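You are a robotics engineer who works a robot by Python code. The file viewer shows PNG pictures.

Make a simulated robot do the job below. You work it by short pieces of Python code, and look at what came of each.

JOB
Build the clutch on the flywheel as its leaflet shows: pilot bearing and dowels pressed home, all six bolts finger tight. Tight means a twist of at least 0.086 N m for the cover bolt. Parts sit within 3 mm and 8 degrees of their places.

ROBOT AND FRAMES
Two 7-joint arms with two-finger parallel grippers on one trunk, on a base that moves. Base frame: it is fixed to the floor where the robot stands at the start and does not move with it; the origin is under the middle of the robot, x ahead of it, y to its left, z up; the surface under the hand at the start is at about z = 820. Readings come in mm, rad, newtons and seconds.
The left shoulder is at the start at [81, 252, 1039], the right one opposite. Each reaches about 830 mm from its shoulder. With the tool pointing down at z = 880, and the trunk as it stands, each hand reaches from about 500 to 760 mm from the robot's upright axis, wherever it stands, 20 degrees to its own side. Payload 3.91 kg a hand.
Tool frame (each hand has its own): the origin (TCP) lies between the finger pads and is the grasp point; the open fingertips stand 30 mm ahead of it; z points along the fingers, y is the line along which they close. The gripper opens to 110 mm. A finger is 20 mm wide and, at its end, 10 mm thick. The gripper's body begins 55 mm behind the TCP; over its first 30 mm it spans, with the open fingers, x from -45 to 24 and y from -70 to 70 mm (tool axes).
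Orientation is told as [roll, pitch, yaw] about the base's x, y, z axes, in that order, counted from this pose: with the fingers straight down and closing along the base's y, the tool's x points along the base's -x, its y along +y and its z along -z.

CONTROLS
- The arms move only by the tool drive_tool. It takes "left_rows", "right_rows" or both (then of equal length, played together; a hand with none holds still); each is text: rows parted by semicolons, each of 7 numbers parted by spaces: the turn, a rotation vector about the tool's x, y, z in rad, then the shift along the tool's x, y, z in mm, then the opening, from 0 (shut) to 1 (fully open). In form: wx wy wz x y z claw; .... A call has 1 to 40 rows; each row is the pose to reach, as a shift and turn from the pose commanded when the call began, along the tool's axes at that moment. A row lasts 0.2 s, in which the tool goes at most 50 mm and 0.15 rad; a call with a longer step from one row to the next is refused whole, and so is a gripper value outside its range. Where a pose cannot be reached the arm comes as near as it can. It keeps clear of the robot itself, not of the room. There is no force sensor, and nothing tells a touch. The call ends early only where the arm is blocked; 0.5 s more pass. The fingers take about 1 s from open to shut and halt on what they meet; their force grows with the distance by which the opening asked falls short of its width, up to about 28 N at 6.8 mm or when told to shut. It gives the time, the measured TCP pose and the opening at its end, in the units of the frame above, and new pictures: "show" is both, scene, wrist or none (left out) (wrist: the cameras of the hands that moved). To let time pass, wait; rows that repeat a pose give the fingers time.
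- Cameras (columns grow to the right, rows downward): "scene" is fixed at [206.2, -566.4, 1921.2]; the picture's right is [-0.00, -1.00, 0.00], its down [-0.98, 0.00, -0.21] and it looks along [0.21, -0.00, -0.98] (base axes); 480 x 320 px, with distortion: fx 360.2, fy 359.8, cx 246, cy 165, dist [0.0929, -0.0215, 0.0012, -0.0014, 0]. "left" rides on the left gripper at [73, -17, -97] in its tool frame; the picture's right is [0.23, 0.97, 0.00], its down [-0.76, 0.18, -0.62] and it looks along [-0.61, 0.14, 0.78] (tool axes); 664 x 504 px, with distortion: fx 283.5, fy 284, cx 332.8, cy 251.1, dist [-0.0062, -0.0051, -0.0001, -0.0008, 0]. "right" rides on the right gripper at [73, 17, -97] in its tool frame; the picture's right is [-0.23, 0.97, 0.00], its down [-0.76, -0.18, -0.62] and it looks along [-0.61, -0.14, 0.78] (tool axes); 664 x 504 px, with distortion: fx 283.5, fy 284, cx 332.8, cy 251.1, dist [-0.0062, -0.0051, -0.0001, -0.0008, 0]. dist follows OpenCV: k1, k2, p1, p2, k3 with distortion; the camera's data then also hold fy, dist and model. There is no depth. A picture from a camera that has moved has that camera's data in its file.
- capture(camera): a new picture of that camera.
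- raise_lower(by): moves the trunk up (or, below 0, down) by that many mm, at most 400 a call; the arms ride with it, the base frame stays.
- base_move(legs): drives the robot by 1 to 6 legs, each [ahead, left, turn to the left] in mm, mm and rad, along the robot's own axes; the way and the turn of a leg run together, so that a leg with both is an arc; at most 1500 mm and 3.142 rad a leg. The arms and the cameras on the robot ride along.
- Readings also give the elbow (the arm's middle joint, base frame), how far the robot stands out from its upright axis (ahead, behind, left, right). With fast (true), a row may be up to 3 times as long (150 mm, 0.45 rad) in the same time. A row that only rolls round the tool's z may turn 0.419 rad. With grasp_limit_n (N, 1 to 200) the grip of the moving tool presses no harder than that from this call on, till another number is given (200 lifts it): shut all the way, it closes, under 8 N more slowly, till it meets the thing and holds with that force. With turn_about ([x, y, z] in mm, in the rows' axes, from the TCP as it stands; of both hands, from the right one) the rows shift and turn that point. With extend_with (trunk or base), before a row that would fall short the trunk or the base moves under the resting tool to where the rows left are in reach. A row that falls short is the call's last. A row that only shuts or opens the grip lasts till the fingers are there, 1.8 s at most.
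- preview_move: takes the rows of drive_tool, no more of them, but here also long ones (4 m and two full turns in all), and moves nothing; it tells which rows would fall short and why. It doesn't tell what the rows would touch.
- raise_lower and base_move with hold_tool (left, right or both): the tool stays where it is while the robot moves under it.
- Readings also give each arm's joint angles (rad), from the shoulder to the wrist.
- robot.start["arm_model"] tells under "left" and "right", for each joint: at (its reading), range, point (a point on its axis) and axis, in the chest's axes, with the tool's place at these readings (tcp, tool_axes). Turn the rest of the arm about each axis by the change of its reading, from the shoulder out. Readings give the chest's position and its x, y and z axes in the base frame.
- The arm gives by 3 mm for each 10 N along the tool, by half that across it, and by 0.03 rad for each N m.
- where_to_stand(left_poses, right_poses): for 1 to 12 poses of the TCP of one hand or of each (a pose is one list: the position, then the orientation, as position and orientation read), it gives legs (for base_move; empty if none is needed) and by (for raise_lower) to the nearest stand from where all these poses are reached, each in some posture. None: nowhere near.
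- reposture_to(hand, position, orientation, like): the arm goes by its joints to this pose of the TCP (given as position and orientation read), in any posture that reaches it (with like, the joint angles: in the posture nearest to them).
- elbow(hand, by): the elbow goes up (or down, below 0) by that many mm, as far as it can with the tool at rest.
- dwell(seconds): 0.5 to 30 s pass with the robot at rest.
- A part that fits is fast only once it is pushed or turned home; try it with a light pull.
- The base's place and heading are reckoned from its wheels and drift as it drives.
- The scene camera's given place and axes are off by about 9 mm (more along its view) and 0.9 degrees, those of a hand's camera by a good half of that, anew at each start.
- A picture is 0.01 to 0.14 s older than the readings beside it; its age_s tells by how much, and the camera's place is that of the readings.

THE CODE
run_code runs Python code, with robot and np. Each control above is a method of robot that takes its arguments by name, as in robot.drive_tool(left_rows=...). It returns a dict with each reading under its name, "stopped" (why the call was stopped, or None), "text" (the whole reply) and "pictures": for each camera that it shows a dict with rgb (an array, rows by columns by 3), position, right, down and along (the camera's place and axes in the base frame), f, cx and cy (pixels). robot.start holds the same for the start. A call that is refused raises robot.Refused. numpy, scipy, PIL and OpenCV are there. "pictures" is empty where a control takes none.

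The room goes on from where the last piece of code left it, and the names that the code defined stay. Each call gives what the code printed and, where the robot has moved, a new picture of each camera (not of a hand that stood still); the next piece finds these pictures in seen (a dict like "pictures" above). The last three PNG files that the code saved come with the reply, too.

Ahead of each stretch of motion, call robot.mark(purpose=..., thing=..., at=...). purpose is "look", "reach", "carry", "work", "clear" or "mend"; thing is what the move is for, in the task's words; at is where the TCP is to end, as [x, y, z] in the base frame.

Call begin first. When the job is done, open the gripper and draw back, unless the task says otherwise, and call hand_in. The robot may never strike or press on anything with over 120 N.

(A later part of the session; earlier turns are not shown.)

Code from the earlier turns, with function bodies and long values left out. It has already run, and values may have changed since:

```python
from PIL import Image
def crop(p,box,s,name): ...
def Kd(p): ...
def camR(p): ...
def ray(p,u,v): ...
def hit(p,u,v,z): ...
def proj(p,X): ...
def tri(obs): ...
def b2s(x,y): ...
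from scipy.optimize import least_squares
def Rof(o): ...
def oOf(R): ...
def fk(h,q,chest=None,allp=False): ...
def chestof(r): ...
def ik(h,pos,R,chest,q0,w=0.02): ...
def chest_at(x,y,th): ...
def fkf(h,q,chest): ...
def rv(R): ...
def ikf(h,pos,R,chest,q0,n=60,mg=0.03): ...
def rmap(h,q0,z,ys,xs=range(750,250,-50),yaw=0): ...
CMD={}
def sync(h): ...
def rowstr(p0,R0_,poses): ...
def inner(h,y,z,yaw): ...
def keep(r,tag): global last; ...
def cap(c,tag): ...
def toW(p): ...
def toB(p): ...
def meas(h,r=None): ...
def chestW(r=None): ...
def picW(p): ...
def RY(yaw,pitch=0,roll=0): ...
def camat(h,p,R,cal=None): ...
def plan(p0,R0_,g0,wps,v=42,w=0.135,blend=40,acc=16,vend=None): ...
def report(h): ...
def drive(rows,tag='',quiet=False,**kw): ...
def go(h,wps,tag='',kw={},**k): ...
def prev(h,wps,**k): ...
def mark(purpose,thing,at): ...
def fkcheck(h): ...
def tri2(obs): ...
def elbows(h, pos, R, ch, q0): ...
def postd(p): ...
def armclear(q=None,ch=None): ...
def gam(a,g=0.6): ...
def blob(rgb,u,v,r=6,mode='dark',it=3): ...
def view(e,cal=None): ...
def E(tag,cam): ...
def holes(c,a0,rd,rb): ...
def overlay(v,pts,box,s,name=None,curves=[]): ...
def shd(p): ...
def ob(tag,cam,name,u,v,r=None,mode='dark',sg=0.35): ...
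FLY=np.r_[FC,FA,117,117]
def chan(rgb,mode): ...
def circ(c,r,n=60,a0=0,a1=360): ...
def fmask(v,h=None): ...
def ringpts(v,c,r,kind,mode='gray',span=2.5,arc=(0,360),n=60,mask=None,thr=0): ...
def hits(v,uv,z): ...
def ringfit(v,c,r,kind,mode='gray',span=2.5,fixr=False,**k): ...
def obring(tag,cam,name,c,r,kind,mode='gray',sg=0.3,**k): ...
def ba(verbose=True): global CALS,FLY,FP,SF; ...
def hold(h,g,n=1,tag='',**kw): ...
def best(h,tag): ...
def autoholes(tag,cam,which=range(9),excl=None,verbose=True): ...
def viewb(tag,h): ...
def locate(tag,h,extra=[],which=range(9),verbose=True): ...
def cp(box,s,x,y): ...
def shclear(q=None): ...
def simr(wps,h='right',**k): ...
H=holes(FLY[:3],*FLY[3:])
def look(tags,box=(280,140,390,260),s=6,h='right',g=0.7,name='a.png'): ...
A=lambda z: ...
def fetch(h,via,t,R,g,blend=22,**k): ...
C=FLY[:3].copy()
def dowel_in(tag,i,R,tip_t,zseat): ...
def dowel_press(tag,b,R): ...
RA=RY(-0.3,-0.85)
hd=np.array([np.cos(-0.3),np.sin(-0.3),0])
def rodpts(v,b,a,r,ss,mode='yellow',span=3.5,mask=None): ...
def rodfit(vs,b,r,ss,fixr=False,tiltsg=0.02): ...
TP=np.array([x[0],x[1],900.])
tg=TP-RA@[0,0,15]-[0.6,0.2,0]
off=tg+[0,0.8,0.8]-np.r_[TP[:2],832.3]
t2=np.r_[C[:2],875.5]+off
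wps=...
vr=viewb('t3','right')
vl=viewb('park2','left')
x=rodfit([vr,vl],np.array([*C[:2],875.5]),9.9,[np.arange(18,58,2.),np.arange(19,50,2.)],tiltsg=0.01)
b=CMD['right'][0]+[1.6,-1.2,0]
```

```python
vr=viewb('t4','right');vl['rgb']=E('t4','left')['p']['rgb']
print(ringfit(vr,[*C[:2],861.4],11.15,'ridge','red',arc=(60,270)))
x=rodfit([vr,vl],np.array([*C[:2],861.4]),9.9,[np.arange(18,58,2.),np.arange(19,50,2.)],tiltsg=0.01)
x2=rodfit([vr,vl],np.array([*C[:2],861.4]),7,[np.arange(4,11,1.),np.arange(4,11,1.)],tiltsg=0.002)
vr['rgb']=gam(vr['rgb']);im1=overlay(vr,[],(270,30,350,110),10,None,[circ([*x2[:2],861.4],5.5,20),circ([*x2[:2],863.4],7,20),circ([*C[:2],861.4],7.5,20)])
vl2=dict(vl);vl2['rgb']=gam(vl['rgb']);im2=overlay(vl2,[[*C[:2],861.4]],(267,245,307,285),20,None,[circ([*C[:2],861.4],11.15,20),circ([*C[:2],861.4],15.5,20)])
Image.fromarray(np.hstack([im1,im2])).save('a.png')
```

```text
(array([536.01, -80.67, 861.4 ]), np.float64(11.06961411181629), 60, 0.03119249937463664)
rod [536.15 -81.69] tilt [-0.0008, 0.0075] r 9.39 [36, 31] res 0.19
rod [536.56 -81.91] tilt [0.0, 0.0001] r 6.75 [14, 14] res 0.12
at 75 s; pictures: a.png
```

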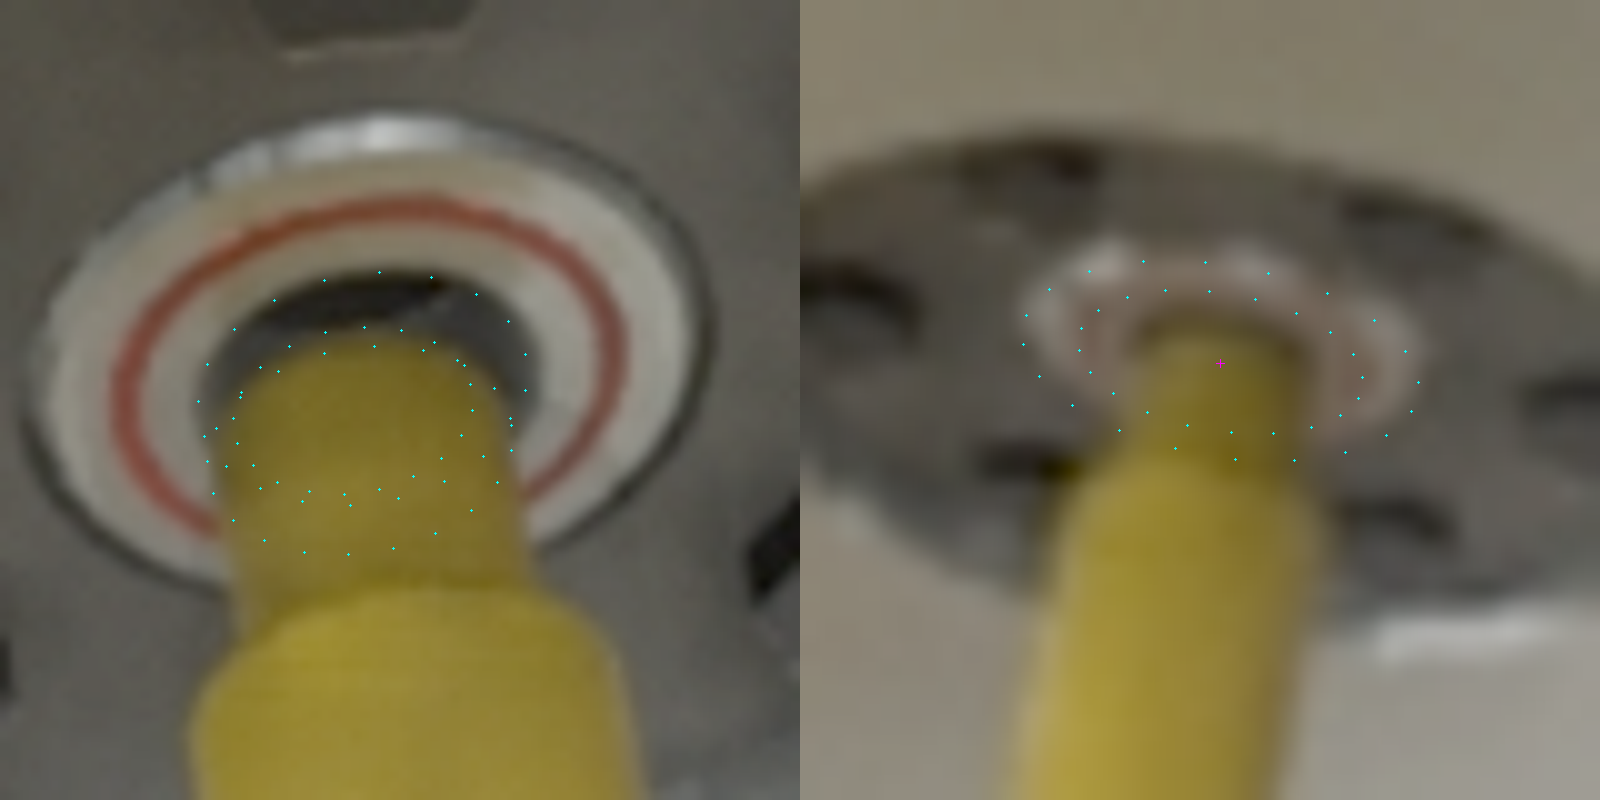

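```python
c0=CMD['right'][0].copy();d=np.array([-0.5,0.8,0]);mark('work','alignment tool',c0+d-[0,0,4])
drive({'right':[(c0+[0,0,4],RA,0),(c0+d+[0,0,5.5],RA,0),(c0+d+[0,0,4],RA,0),(c0+d+[0,0,2.5],RA,0),(c0+d+[0,0,1.2],RA,0)]})
cap('right','t5');cap('left','t5');p,R=locate('t5','right')
vr=viewb('t5','right');vl['rgb']=E('t5','left')['p']['rgb']
print(ringfit(vr,[*C[:2],861.4],11.15,'ridge','red',arc=(60,270)))
x2=rodfit([vr,vl],np.array([*C[:2],861.4]),7,[np.arange(4,9,1.),np.arange(4,9,1.)],tiltsg=0.002)
look(['t4','t5'],(260,20,360,130),8)
```

```text
right t 76.3 pos [525.49 -78.29 938.1 ] rpy [0.001, -0.849, -0.298] gap 18.6 dev [-0.04 -0.91  1.5 ] [0.001, 0.001, 0.003] q [2.428, 0.339, -1.751, 2.066, -2.157, 1.738, -1.147]
locate t5 3 pos [524.81 -77.01 938.95] -cmd [-0.72  0.37  2.35] dx [0.16 0.39 0.43] res 0.14
(array([535.96, -80.82, 861.4 ]), np.float64(11.103148908936902), 60, 0.02049670942951476)
rod [535.33 -80.14] tilt [-0.0001, -0.0] r 6.57 [10, 10] res 0.08
at 76 s; pictures: scene, a.png
```

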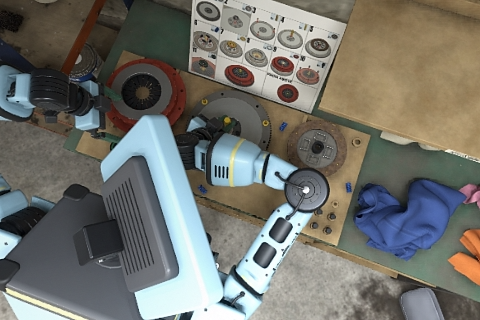

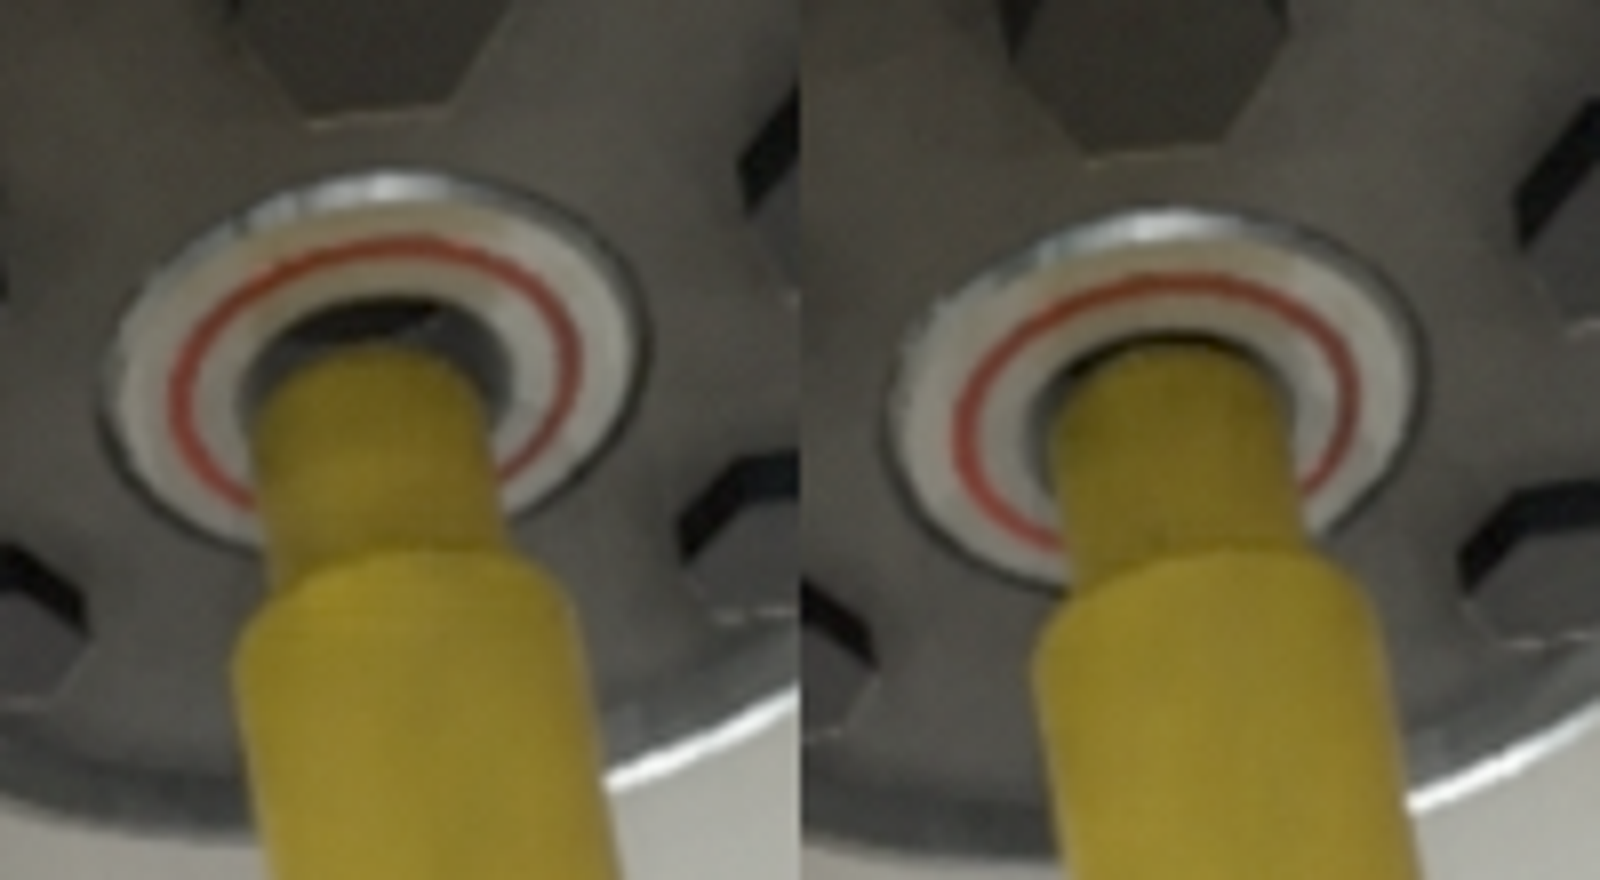

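```python
c0=CMD['right'][0].copy();d=np.array([0.5,-0.6,0])
drive({'right':[(c0+d*0.3+[0,0,1.6],RA,0),(c0+d+[0,0,1.6],RA,0),(c0+d+[0,0,0.8],RA,0),(c0+d+[0,0,0],RA,0)]})
cap('right','t6');cap('left','t6');p,R=locate('t6','right')
vr=viewb('t6','right');vl['rgb']=E('t6','left')['p']['rgb']
print(ringfit(vr,[*C[:2],861.4],11.15,'ridge','red',arc=(60,270)))
x2=rodfit([vr,vl],np.array([*C[:2],861.4]),7,[np.arange(3,8,1.),np.arange(3,8,1.)],tiltsg=0.002)
look(['t5','t6'],(260,20,360,130),8)
```

```text
right t 77.4 pos [525.34 -77.6  937.9 ] rpy [0.001, -0.847, -0.299] gap 18.6 dev [-0.69  0.38  1.3 ] [0.002, 0.003, 0.002] q [2.424, 0.34, -1.752, 2.07, -2.161, 1.737, -1.143]
locate t6 4 pos [524.74 -77.47 937.06] -cmd [-1.29  0.51  0.46] dx [-0.72  0.15  0.03] res 0.17
(array([536.09, -80.81, 861.4 ]), np.float64(11.115564507877268), 60, 0.033404835910258335)
rod [534.92 -80.43] tilt [0.0, 0.0001] r 6.66 [10, 10] res 0.06
at 77 s; pictures: scene, a.png
```

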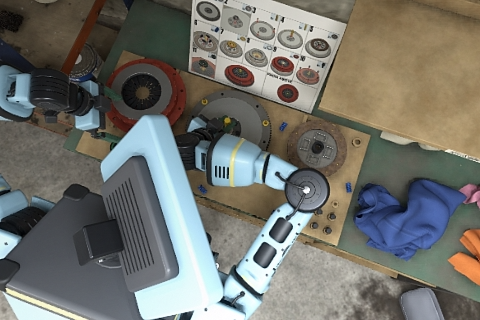

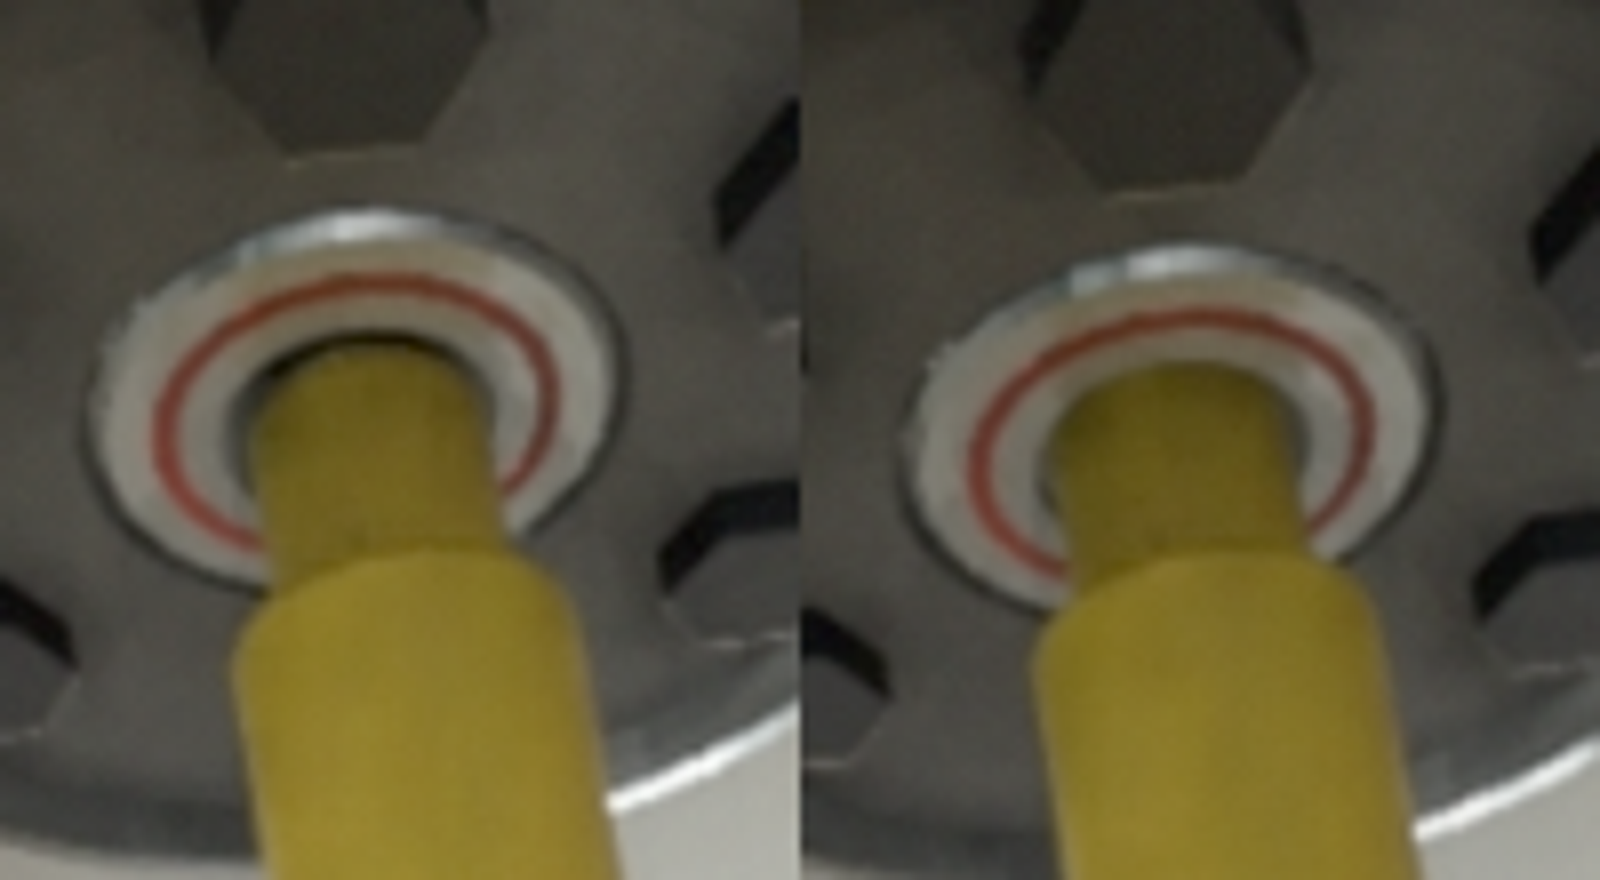

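```python
c0=CMD['right'][0].copy()+[0.3,0,0];mark('work','alignment tool',c0-[0,0,7])
go('right',[(c0-[0,0,9],RA,0,3)],acc=4,blend=1)
cap('right','t7');cap('left','t7');p,R=locate('t7','right')
look(['t6','t7'],(260,20,360,130),8)
```

```text
right t 78.4 pos [524.58 -77.57 930.6 ] rpy [0.002, -0.848, -0.3] gap 18.6 dev [-1.75  0.41  3.  ] [0.002, 0.002, 0.002] q [2.412, 0.337, -1.763, 2.07, -2.175, 1.735, -1.134]
locate t7 4 pos [524.58 -77.55 930.76] -cmd [-1.75  0.43  3.16] dx [-0.23  0.07 -0.38] res 0.12
at 78 s; pictures: scene, right, a.png
```

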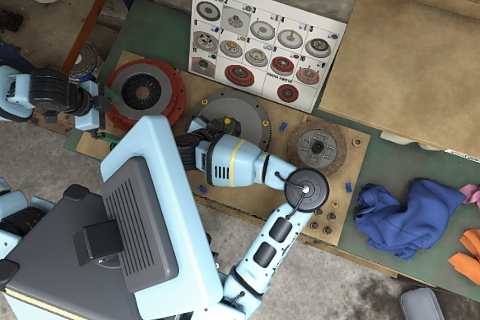

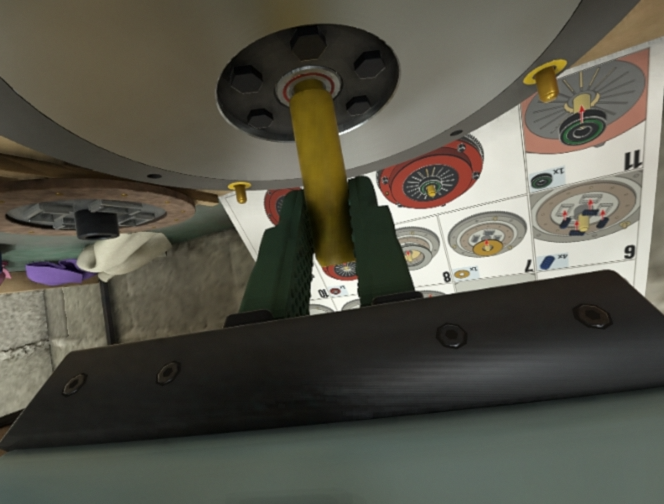

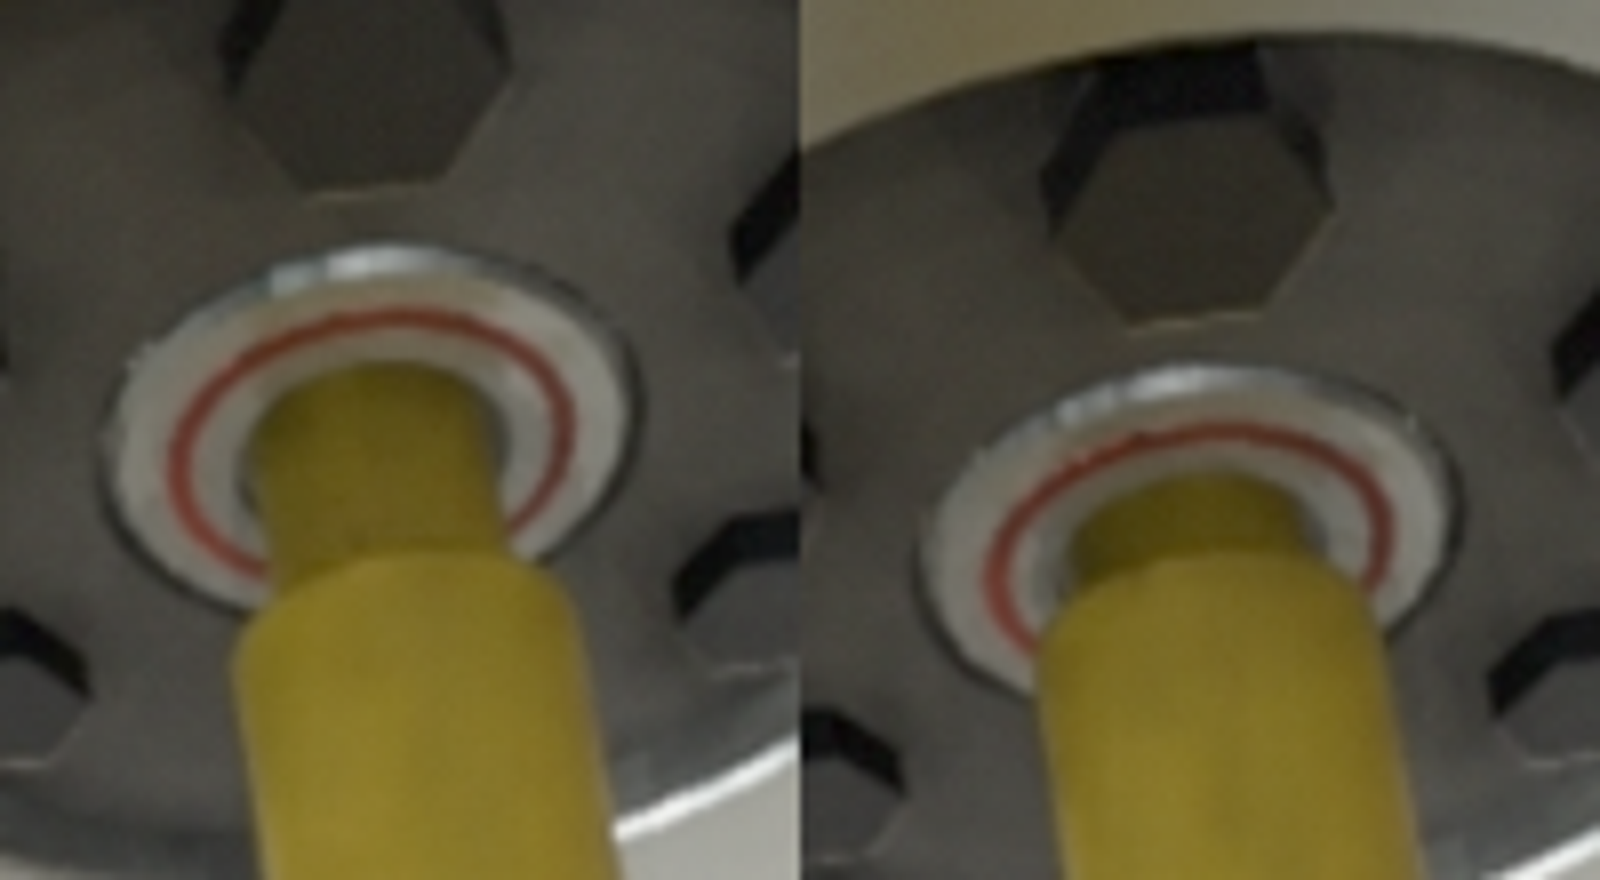

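```python
go('right',[(c0-[0,0,13],RA,0,2)],acc=4,blend=1)
cap('right','t8');p,R=locate('t8','right')
look(['t7','t8'],(260,20,360,130),8)
```

```text
right t 79.1 pos [524.01 -77.46 930.5 ] rpy [0.002, -0.857, -0.301] gap 18.6 dev [-2.32  0.52  6.9 ] [-0.001, -0.007, 0.001] q [2.412, 0.335, -1.765, 2.072, -2.183, 1.738, -1.127]
locate t8 3 pos [524.06 -77.33 930.47] -cmd [-2.27  0.64  6.87] dx [0.12 0.4  0.45] res 0.12
at 79 s; pictures: scene, a.png
```

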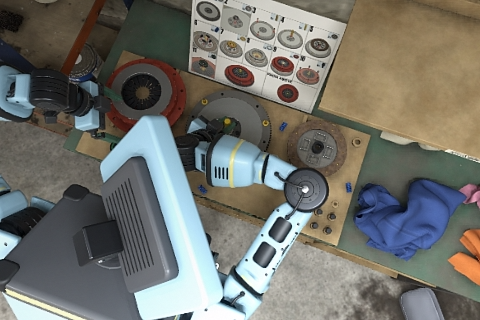

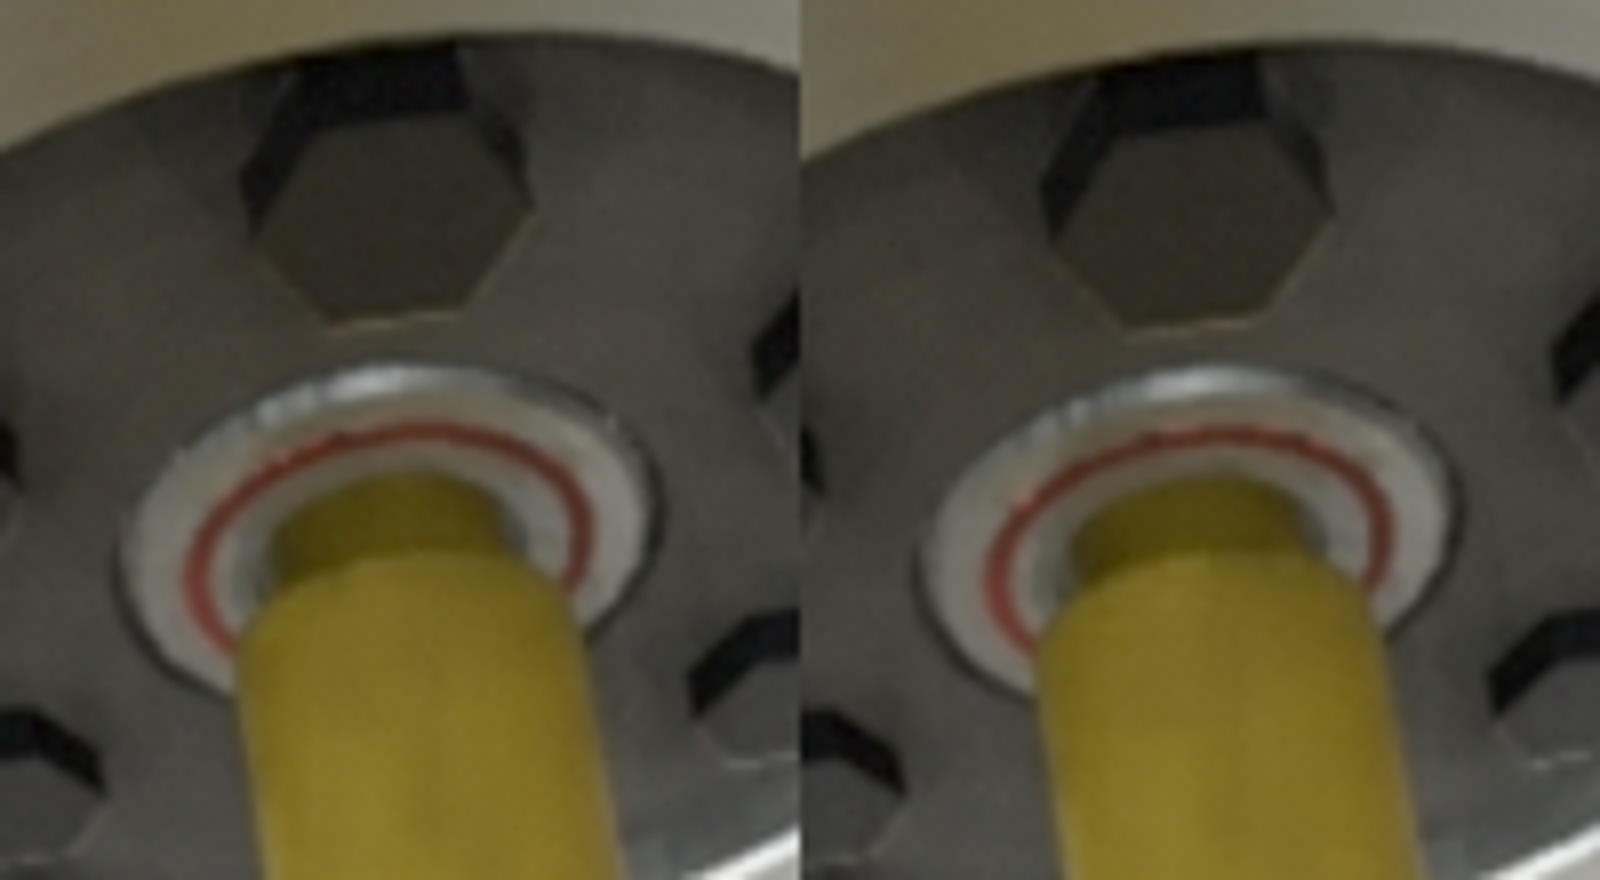

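```python
c1=np.array([525.7,-78.0,930.6]);mark('clear','alignment tool',c1-hd*50+[0,0,25])
rows=[(c1-[0,0,3],RA,0),(c1,RA,0),(c1,RA,42/110)]+plan(c1,RA,42/110,[(c1-hd*50+[0,0,25],RY(-0.35,-0.8),46/110)],v=25)
drive({'right':rows});cap('right','t9');cap('left','t9');locate('t9','right')
vr=viewb('t9','right');vl['rgb']=E('t9','left')['p']['rgb']
x=rodfit([vr,vl],np.array([*C[:2],866.4]),9.6,[np.arange(6,68,2.),np.arange(6,60,2.)],tiltsg=0.1)
look(['t9'],(230,60,430,300),4)
def multi(vs,c,r,kind,mode='gray',span=2.5,arcs=None,fixr=False,n=60):
    x=np.r_[c,r]
    for it in range(3):
        U=[ringpts(v,x[:3],x[3],kind,mode,span if it==0 else max(span*.6,1.5),arc=(arcs[i] if arcs else(0,360)),mask=v.get('mask'),n=n) for i,v in enumerate(vs)]
        def f(x): return np.concatenate([np.hypot(*(hits(v,u,x[2])[:,:2]-x[:2]).T)-x[3] for v,u in zip(vs,U) if len(u)]+[[(x[3]-r)*(50 if fixr else 0.001)]])
        s=least_squares(f,x,loss='cauchy',f_scale=0.3);x=s.x
    print('multi',x,[len(u) for u in U],'res %.2f'%np.median(np.abs(s.fun)));return x
def vm(tag,h='right'):
    v=viewb(tag,h);v['mask']=fmask(v,h);return v
vs=[vm('b1'),vm('p1'),vm('b1','left'),vm('d2c')]
xd=multi(vs,[577,-357,848],90,'abs',span=6)
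xi=multi(vs,[577,-357,849],58,'up','r',span=6)
v=vm('p1');v['rgb']=gam(v['rgb']);i1=overlay(v,[],(200,240,340,330),6,None,[circ([*xd[:2],868],16,24),circ([*xd[:2],868],11,24),circ([*xd[:2],850],16,24),circ(xi[:3],xi[3])])
v=vm('d2c');v['rgb']=gam(v['rgb']);i2=overlay(v,[],(140,220,280,310),6,None,[circ([*xd[:2],868],16,24),circ([*xd[:2],868],11,24),circ([*xd[:2],850],16,24),circ(xi[:3],xi[3])])
Image.fromarray(np.hstack([i1,i2])).save('b.png')
```

```text
right t 81.1 pos [476.7  -62.23 954.6 ] rpy [0.0, -0.8, -0.345] gap 45.7 dev [-1.23  0.99 -1.  ] [0.0, 0.0, 0.005] q [2.522, 0.269, -1.747, 2.138, -1.967, 1.78, -0.981]
locate t9 5 pos [476.38 -63.72 954.89] -cmd [-1.56 -0.5  -0.71] dx [-0.14 -0.12  0.13] res 0.14
rod [534.14 -80.12] tilt [0.0233, -0.013] r 9.46 [62, 45] res 0.11
multi [ 578.55 -354.09  851.99   90.81] [60, 16, 42, 35] res 0.36
multi [ 577.98 -354.3   851.55   61.52] [60, 32, 48, 46] res 0.31
at 81 s; pictures: scene, right, a.png, b.png
```

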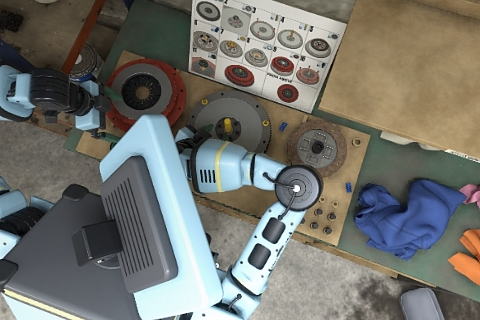

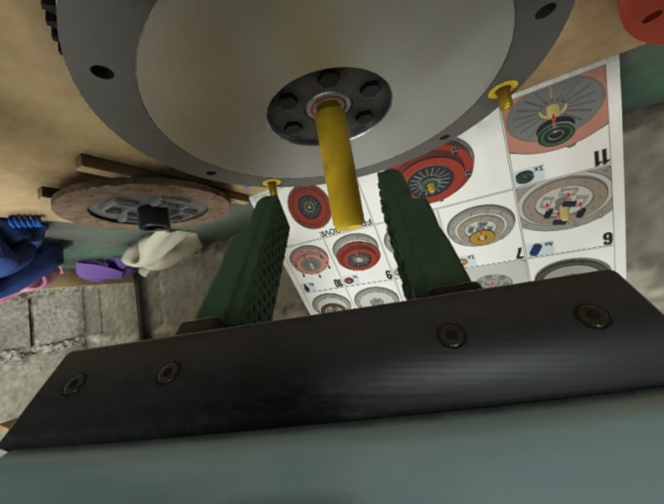

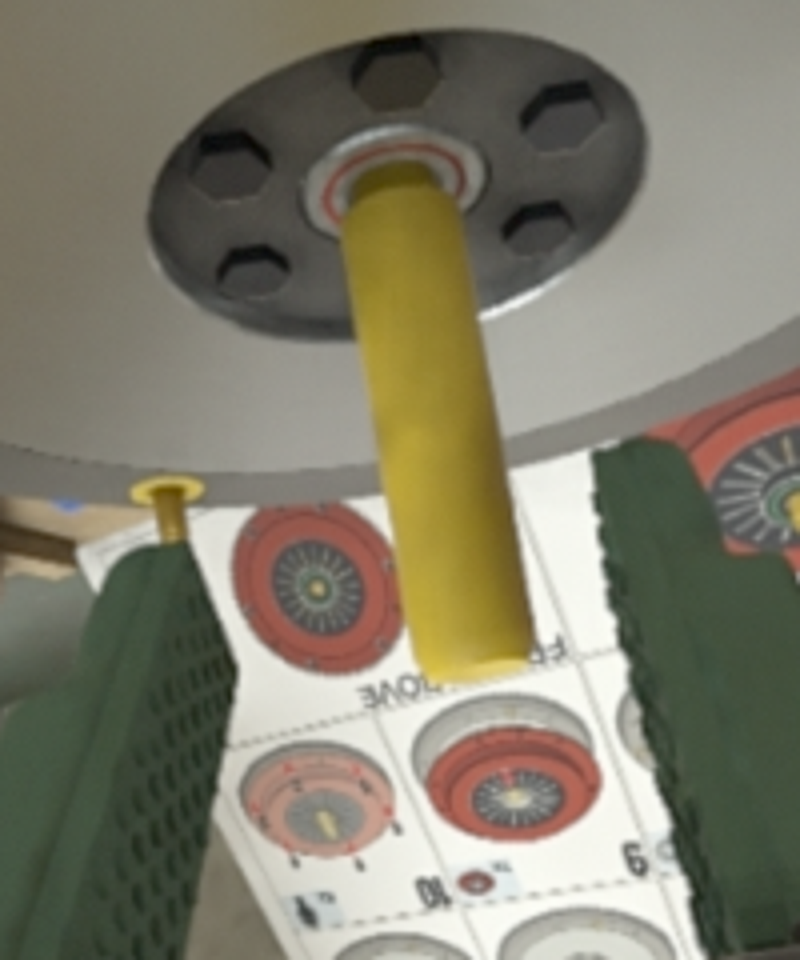

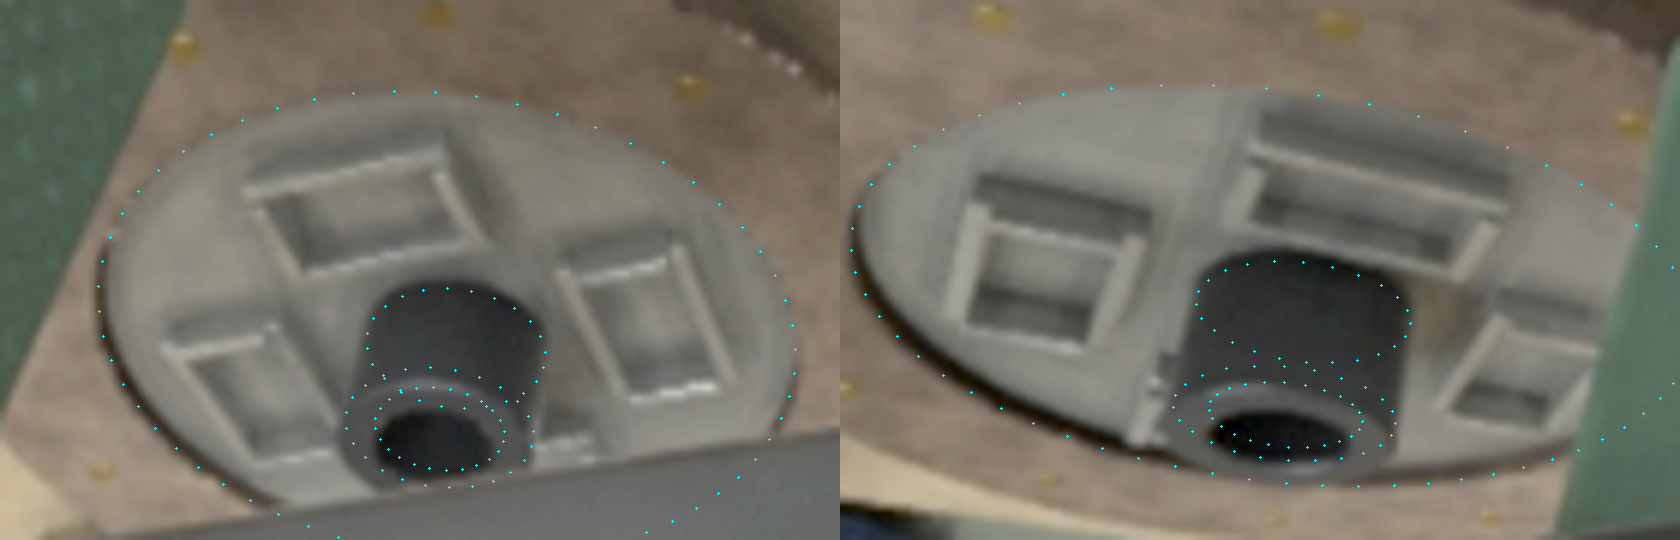

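```python
RD=RY(-0.785,-0.5);DC=np.array([578.2,-354.2,861.5]);tg=DC-RD@[0,0,29.5];pre=tg+[0,0,26]
c0=CMD['right'][0]
wps=[([470,-130,960],RY(-0.5,-0.7),46/110),([520,-280,940],RY(-0.75,-0.52),46/110),(pre,RD,46/110,25)]
mark('reach','clutch disc',pre)
if simr(wps,blend=40)>98:
    go('right',wps,blend=40);print(shclear());cap('right','c1')
    v=vm('c1');xh=multi([v,vm('p1'),vm('d2c'),vm('b1')],[578.2,-354.2,871.5],10.6,'up',span=2.5)
    v['rgb']=gam(v['rgb']);overlay(v,[],(220,100,440,280),5,'a.png',[circ(xh[:3],16,24),circ(xh[:3],xh[3],24),circ([*xh[:2],849.5],16,24),circ(xi[:3],xi[3])]);
```

```text
rows 11 clear 83 ikerr 0.2 q [ 2.44  0.93 -1.82  1.88 -1.91  1.58 -1.42] q7 -1.42..-0.97 every row is in reach
at 81 s; pictures: scene
```

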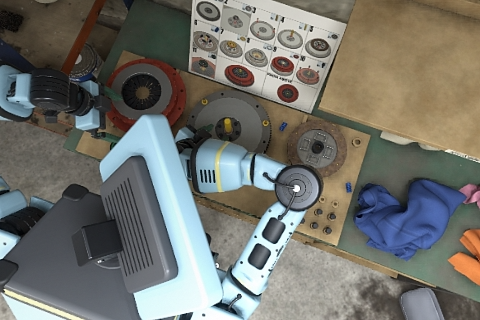

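```python
RD=RY(-0.35,-0.6);DC=np.array([578.2,-354.2,862.3]);tg=DC-RD@[0,0,29.5];pre=tg+[0,0,26]
wps=[([470,-130,960],RY(-0.35,-0.75),46/110),([520,-280,940],RY(-0.35,-0.62),46/110),(pre,RD,46/110,25)]
mark('reach','clutch disc',pre)
if simr(wps,blend=40)>98:
    go('right',wps,blend=40);print(shclear());cap('right','c1')
    v=vm('c1');xh=multi([v,vm('p1'),vm('d2c'),vm('b1')],[578.2,-354.2,871.5],10.6,'up',span=2.5)
    v['rgb']=gam(v['rgb']);overlay(v,[],(220,100,440,280),5,'a.png',[circ(xh[:3],16,24),circ(xh[:3],xh[3],24),circ([*xh[:2],849.5],16,24),circ(xi[:3],xi[3])]);
```

```text
rows 11 clear 121 ikerr 0.0 q [ 2.48  1.09 -1.87  2.04 -2.03  1.34 -1.77] q7 -1.77..-0.99 every row is in reach
right t 83.8 pos [ 565.1  -349.88  912.3 ] rpy [0.002, -0.601, -0.35] gap 45.7 dev [ 2.55 -1.39 -0.35] [0.001, -0.002, 0.001] q [2.463, 1.093, -1.843, 2.035, -2.033, 1.347, -1.785]
118.08076705352352
multi [ 578.4  -354.4   871.86   10.01] [60, 0, 60, 59] res 0.14
at 84 s; pictures: scene, right, a.png
```

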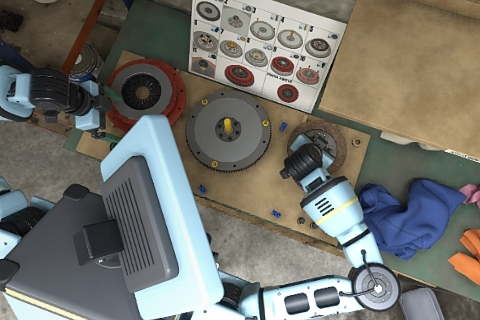

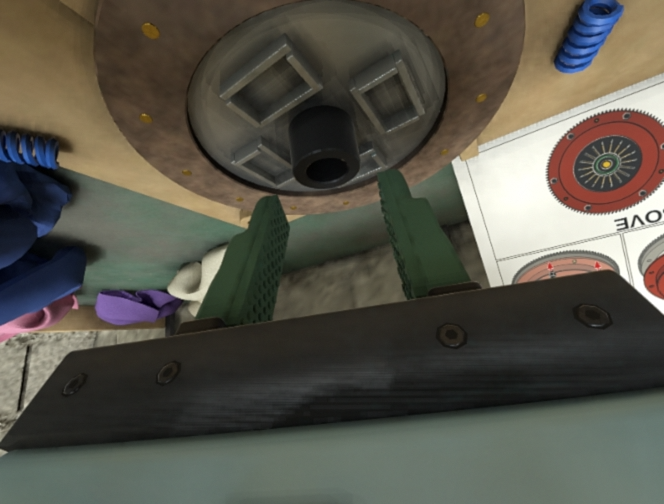

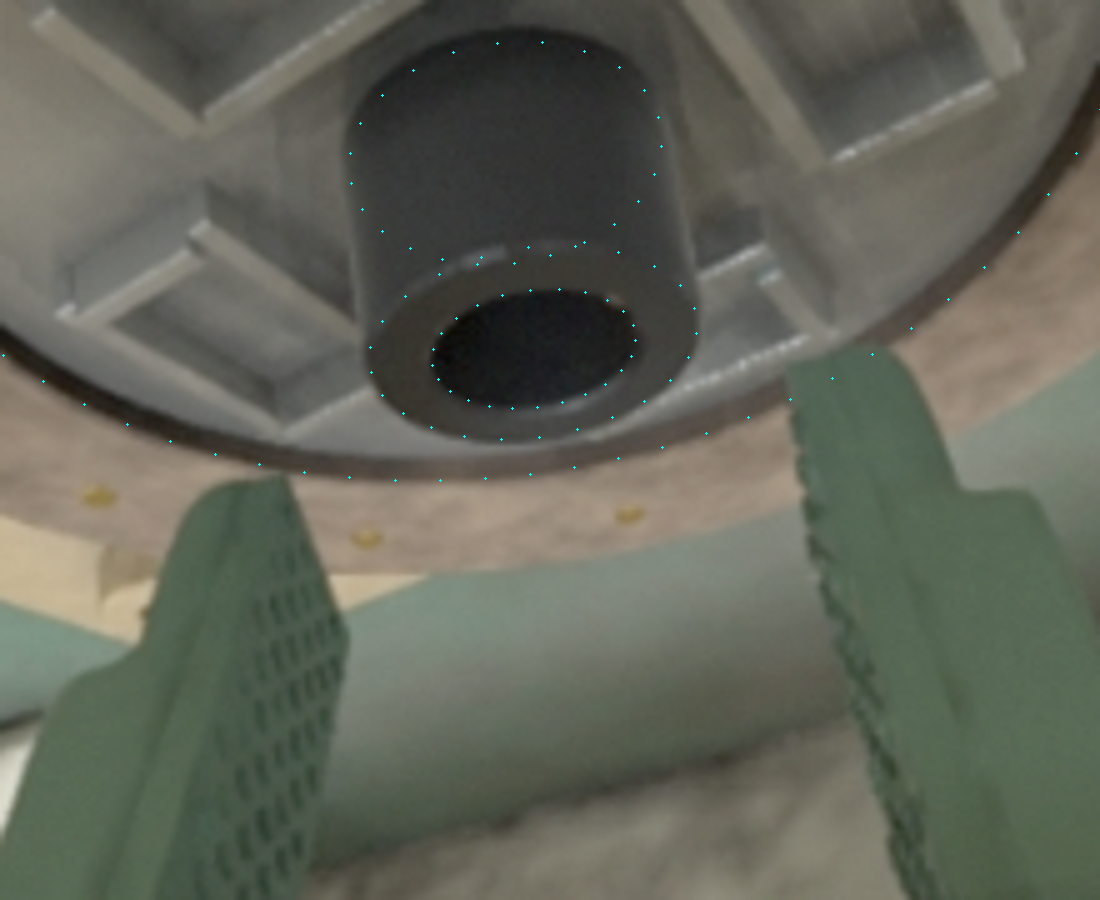

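```python
p,R=best('right','c1');o=p-CMD['right'][0];print(o)
v=vm('c1');c,rr,n,res=ringfit(v,[578.4,-354.4,872],10.1,'up');print(c,rr)
DC=np.array([c[0],c[1],861.5]);tg=DC-RD@[0,0,29.5]-o*[1,1,0.5]
mark('reach','clutch disc',tg)
fetch('right',[],tg,RD,41/110);cap('right','c2')
v=vm('c2');p,R=best('right','c2');c,rr,n,res=ringfit(v,[578.4,-354.4,872],10.1,'up');print(c,rr,n,res);HUBT=R.T@(c-p);HUBA=R.T@[0,0,1.];print(HUBT,p-tg)
look(['c2'],(220,100,440,280),4)
```

```text
[ 2.6  -1.79 -0.86]
[ 578.19 -354.35  872.  ] 9.996979041399612
right t 85.3 pos [ 560.78 -346.58  886.5 ] rpy [0.002, -0.601, -0.35] gap 31.3 dev [0.83 0.26 0.22] [0.001, -0.002, 0.001] q [2.438, 1.091, -1.899, 2.056, -2.091, 1.306, -1.731]
[ 578.8  -353.81  872.  ] 9.944290095453859 60 0.24478666216190792
[-8.37 -0.12 22.35] [ 0.54 -0.17 -0.57]
at 85 s; pictures: scene, right, a.png
```

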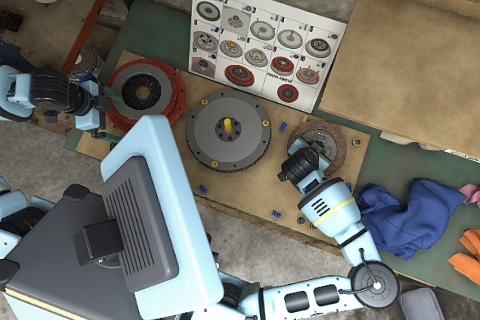

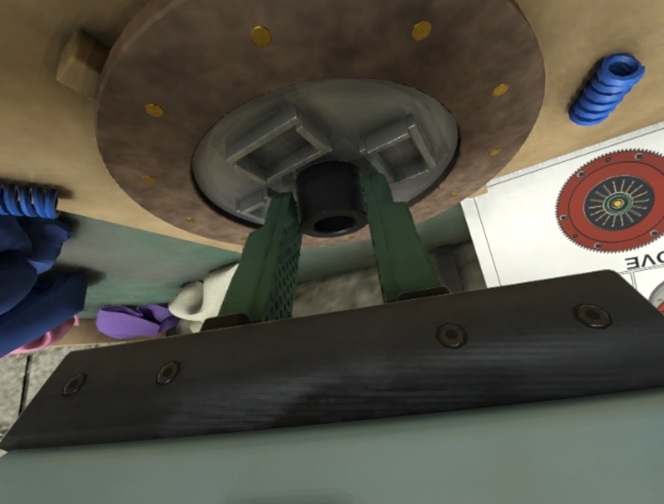

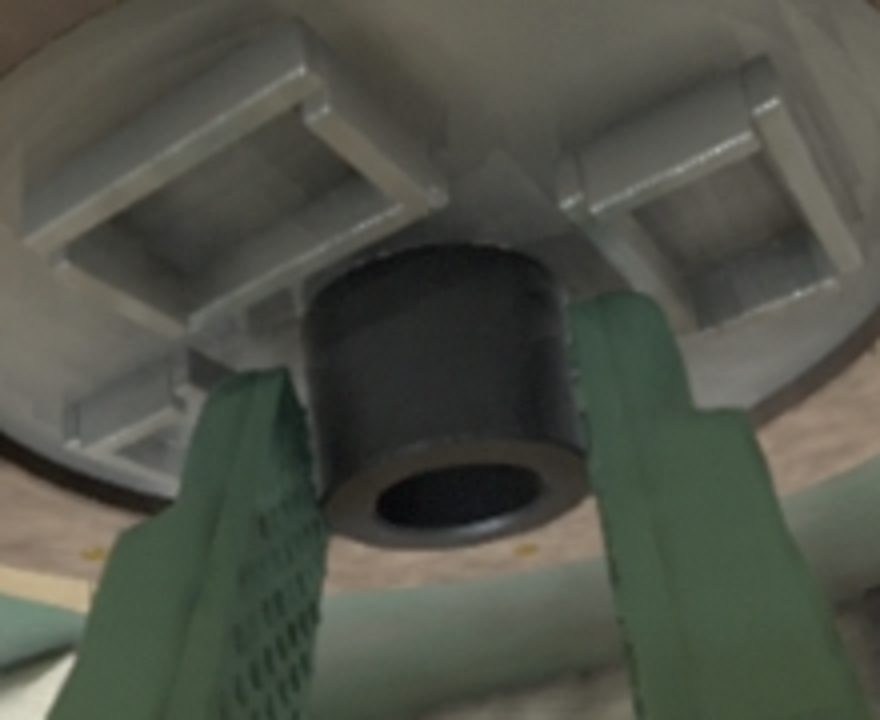

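```python
cap('scene','c2');vs_=view(E('c2','scene'))
for i in range(3,9):
    u=proj(vs_,H[i])[0];print(i,blob(vs_['rgb'],*u,3)-u,end=' ')
i1=overlay(vs_,[],(215,110,245,140),24,None,[circ([536,-80.8,941.4],8,16),circ([536,-80.8,937.4],9.7,16),circ([536,-80.8,866.4],9.7,16)])
v=viewb('t9','right');v['rgb']=gam(v['rgb']);i2=overlay(v,[],(320,195,380,255),12,None,[circ([536,-80.8,941.4],8,16),circ([536,-80.8,937.4],9.7,16)])
Image.fromarray(np.hstack([i1,i2])).save('a.png')
RODTOP=941.4
t2=np.array([536,-80.8,RODTOP+10+32])-RD@HUBT;print(t2)
tg=CMD['right'][0]
wps=[(tg+[0,0,22],RD,0,12),(tg+[-35,35,62],RD,0),([t2[0]-8,-235,t2[2]+6],RD,0),(t2+[0,-25,8],RD,0),(t2,RD,0,16)]
simr(wps,blend=20,v=32)
```

```text
3 [0.19 0.06] 4 [-0.02  0.09] 5 [-0.04  0.05] 6 [-0.01  0.01] 7 [0.08 0.08] 8 [-0.1  -0.07] [517.7  -73.99 997.12]
rows 14 clear 129 ikerr 0.2 q [ 2.61  0.35 -1.69  1.92 -1.73  1.65 -1.26] q7 -1.75..-1.26 every row is in reach
at 85 s; pictures: scene, a.png
```

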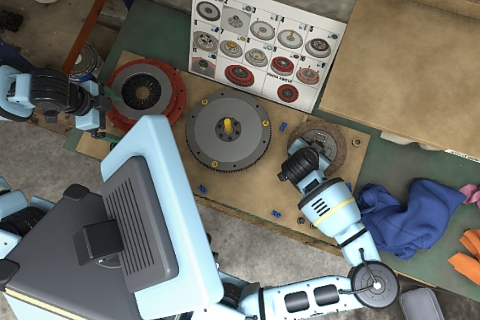

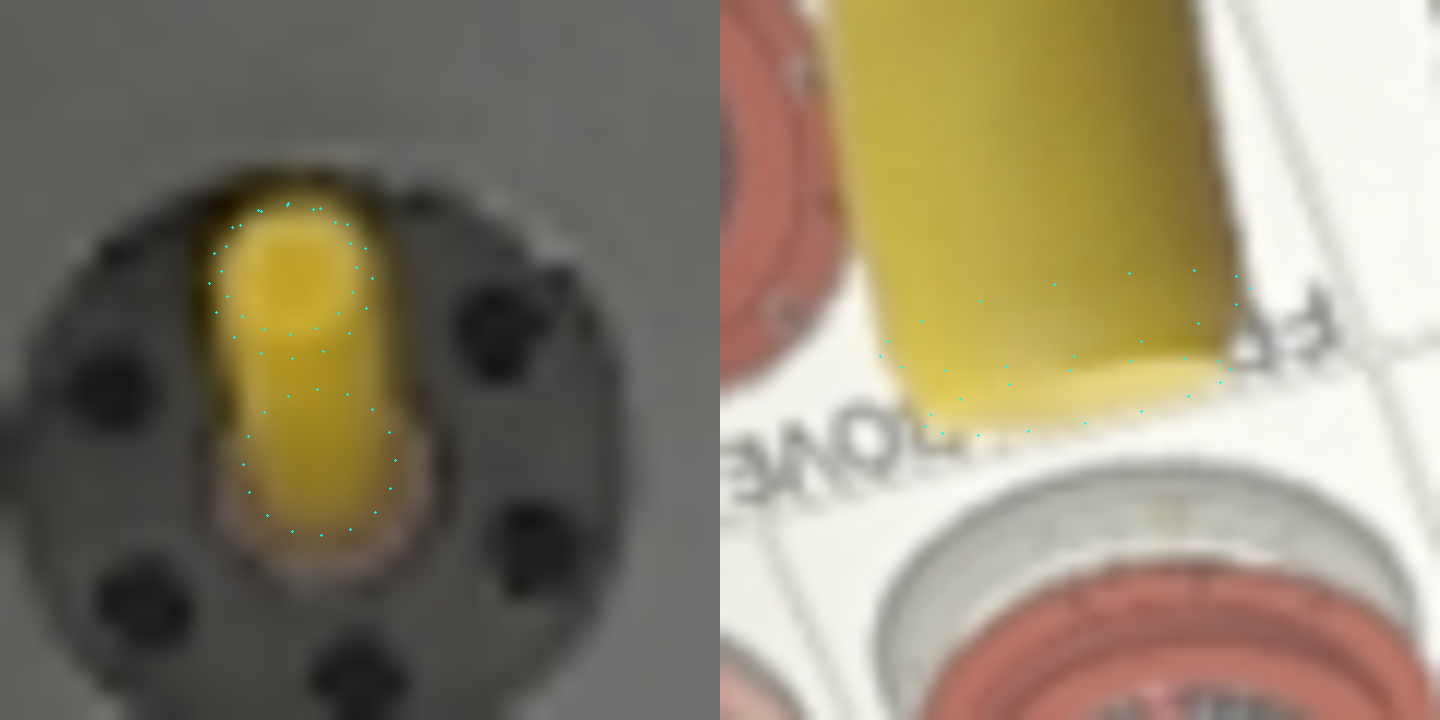

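```python
mark('carry','clutch disc',t2-[0,0,90])
go('right',wps,blend=20,v=32);cap('right','c3');cap('left','c3');cap('scene','c3');p,R=locate('c3','right')
v=vm('c3');hub=p+R@HUBT;c,rr,n,res=ringfit(v,hub,10.0,'up');print(hub,c,rr,n,res)
a=np.hstack([E('c2','right')['p']['rgb'][0:260,80:570],E('c3','right')['p']['rgb'][0:260,80:570]]);crop(gam(a),(0,0,980,260),2,'a.png')
look(['c3'],(200,200,400,330),6,h='left',name='b.png')
```

```text
right t 88.6 pos [517.91 -73.97 997.  ] rpy [0.001, -0.598, -0.353] gap 31.3 dev [ 0.21  0.02 -0.12] [0.001, 0.002, -0.002] q [2.592, 0.353, -1.689, 1.923, -1.742, 1.655, -1.262]
no features
[535.72 -81.46 982.86] [536.65 -82.08 982.86] 10.61038649663234 60 0.2397263664604763
at 89 s; pictures: scene, right, a.png, b.png
```

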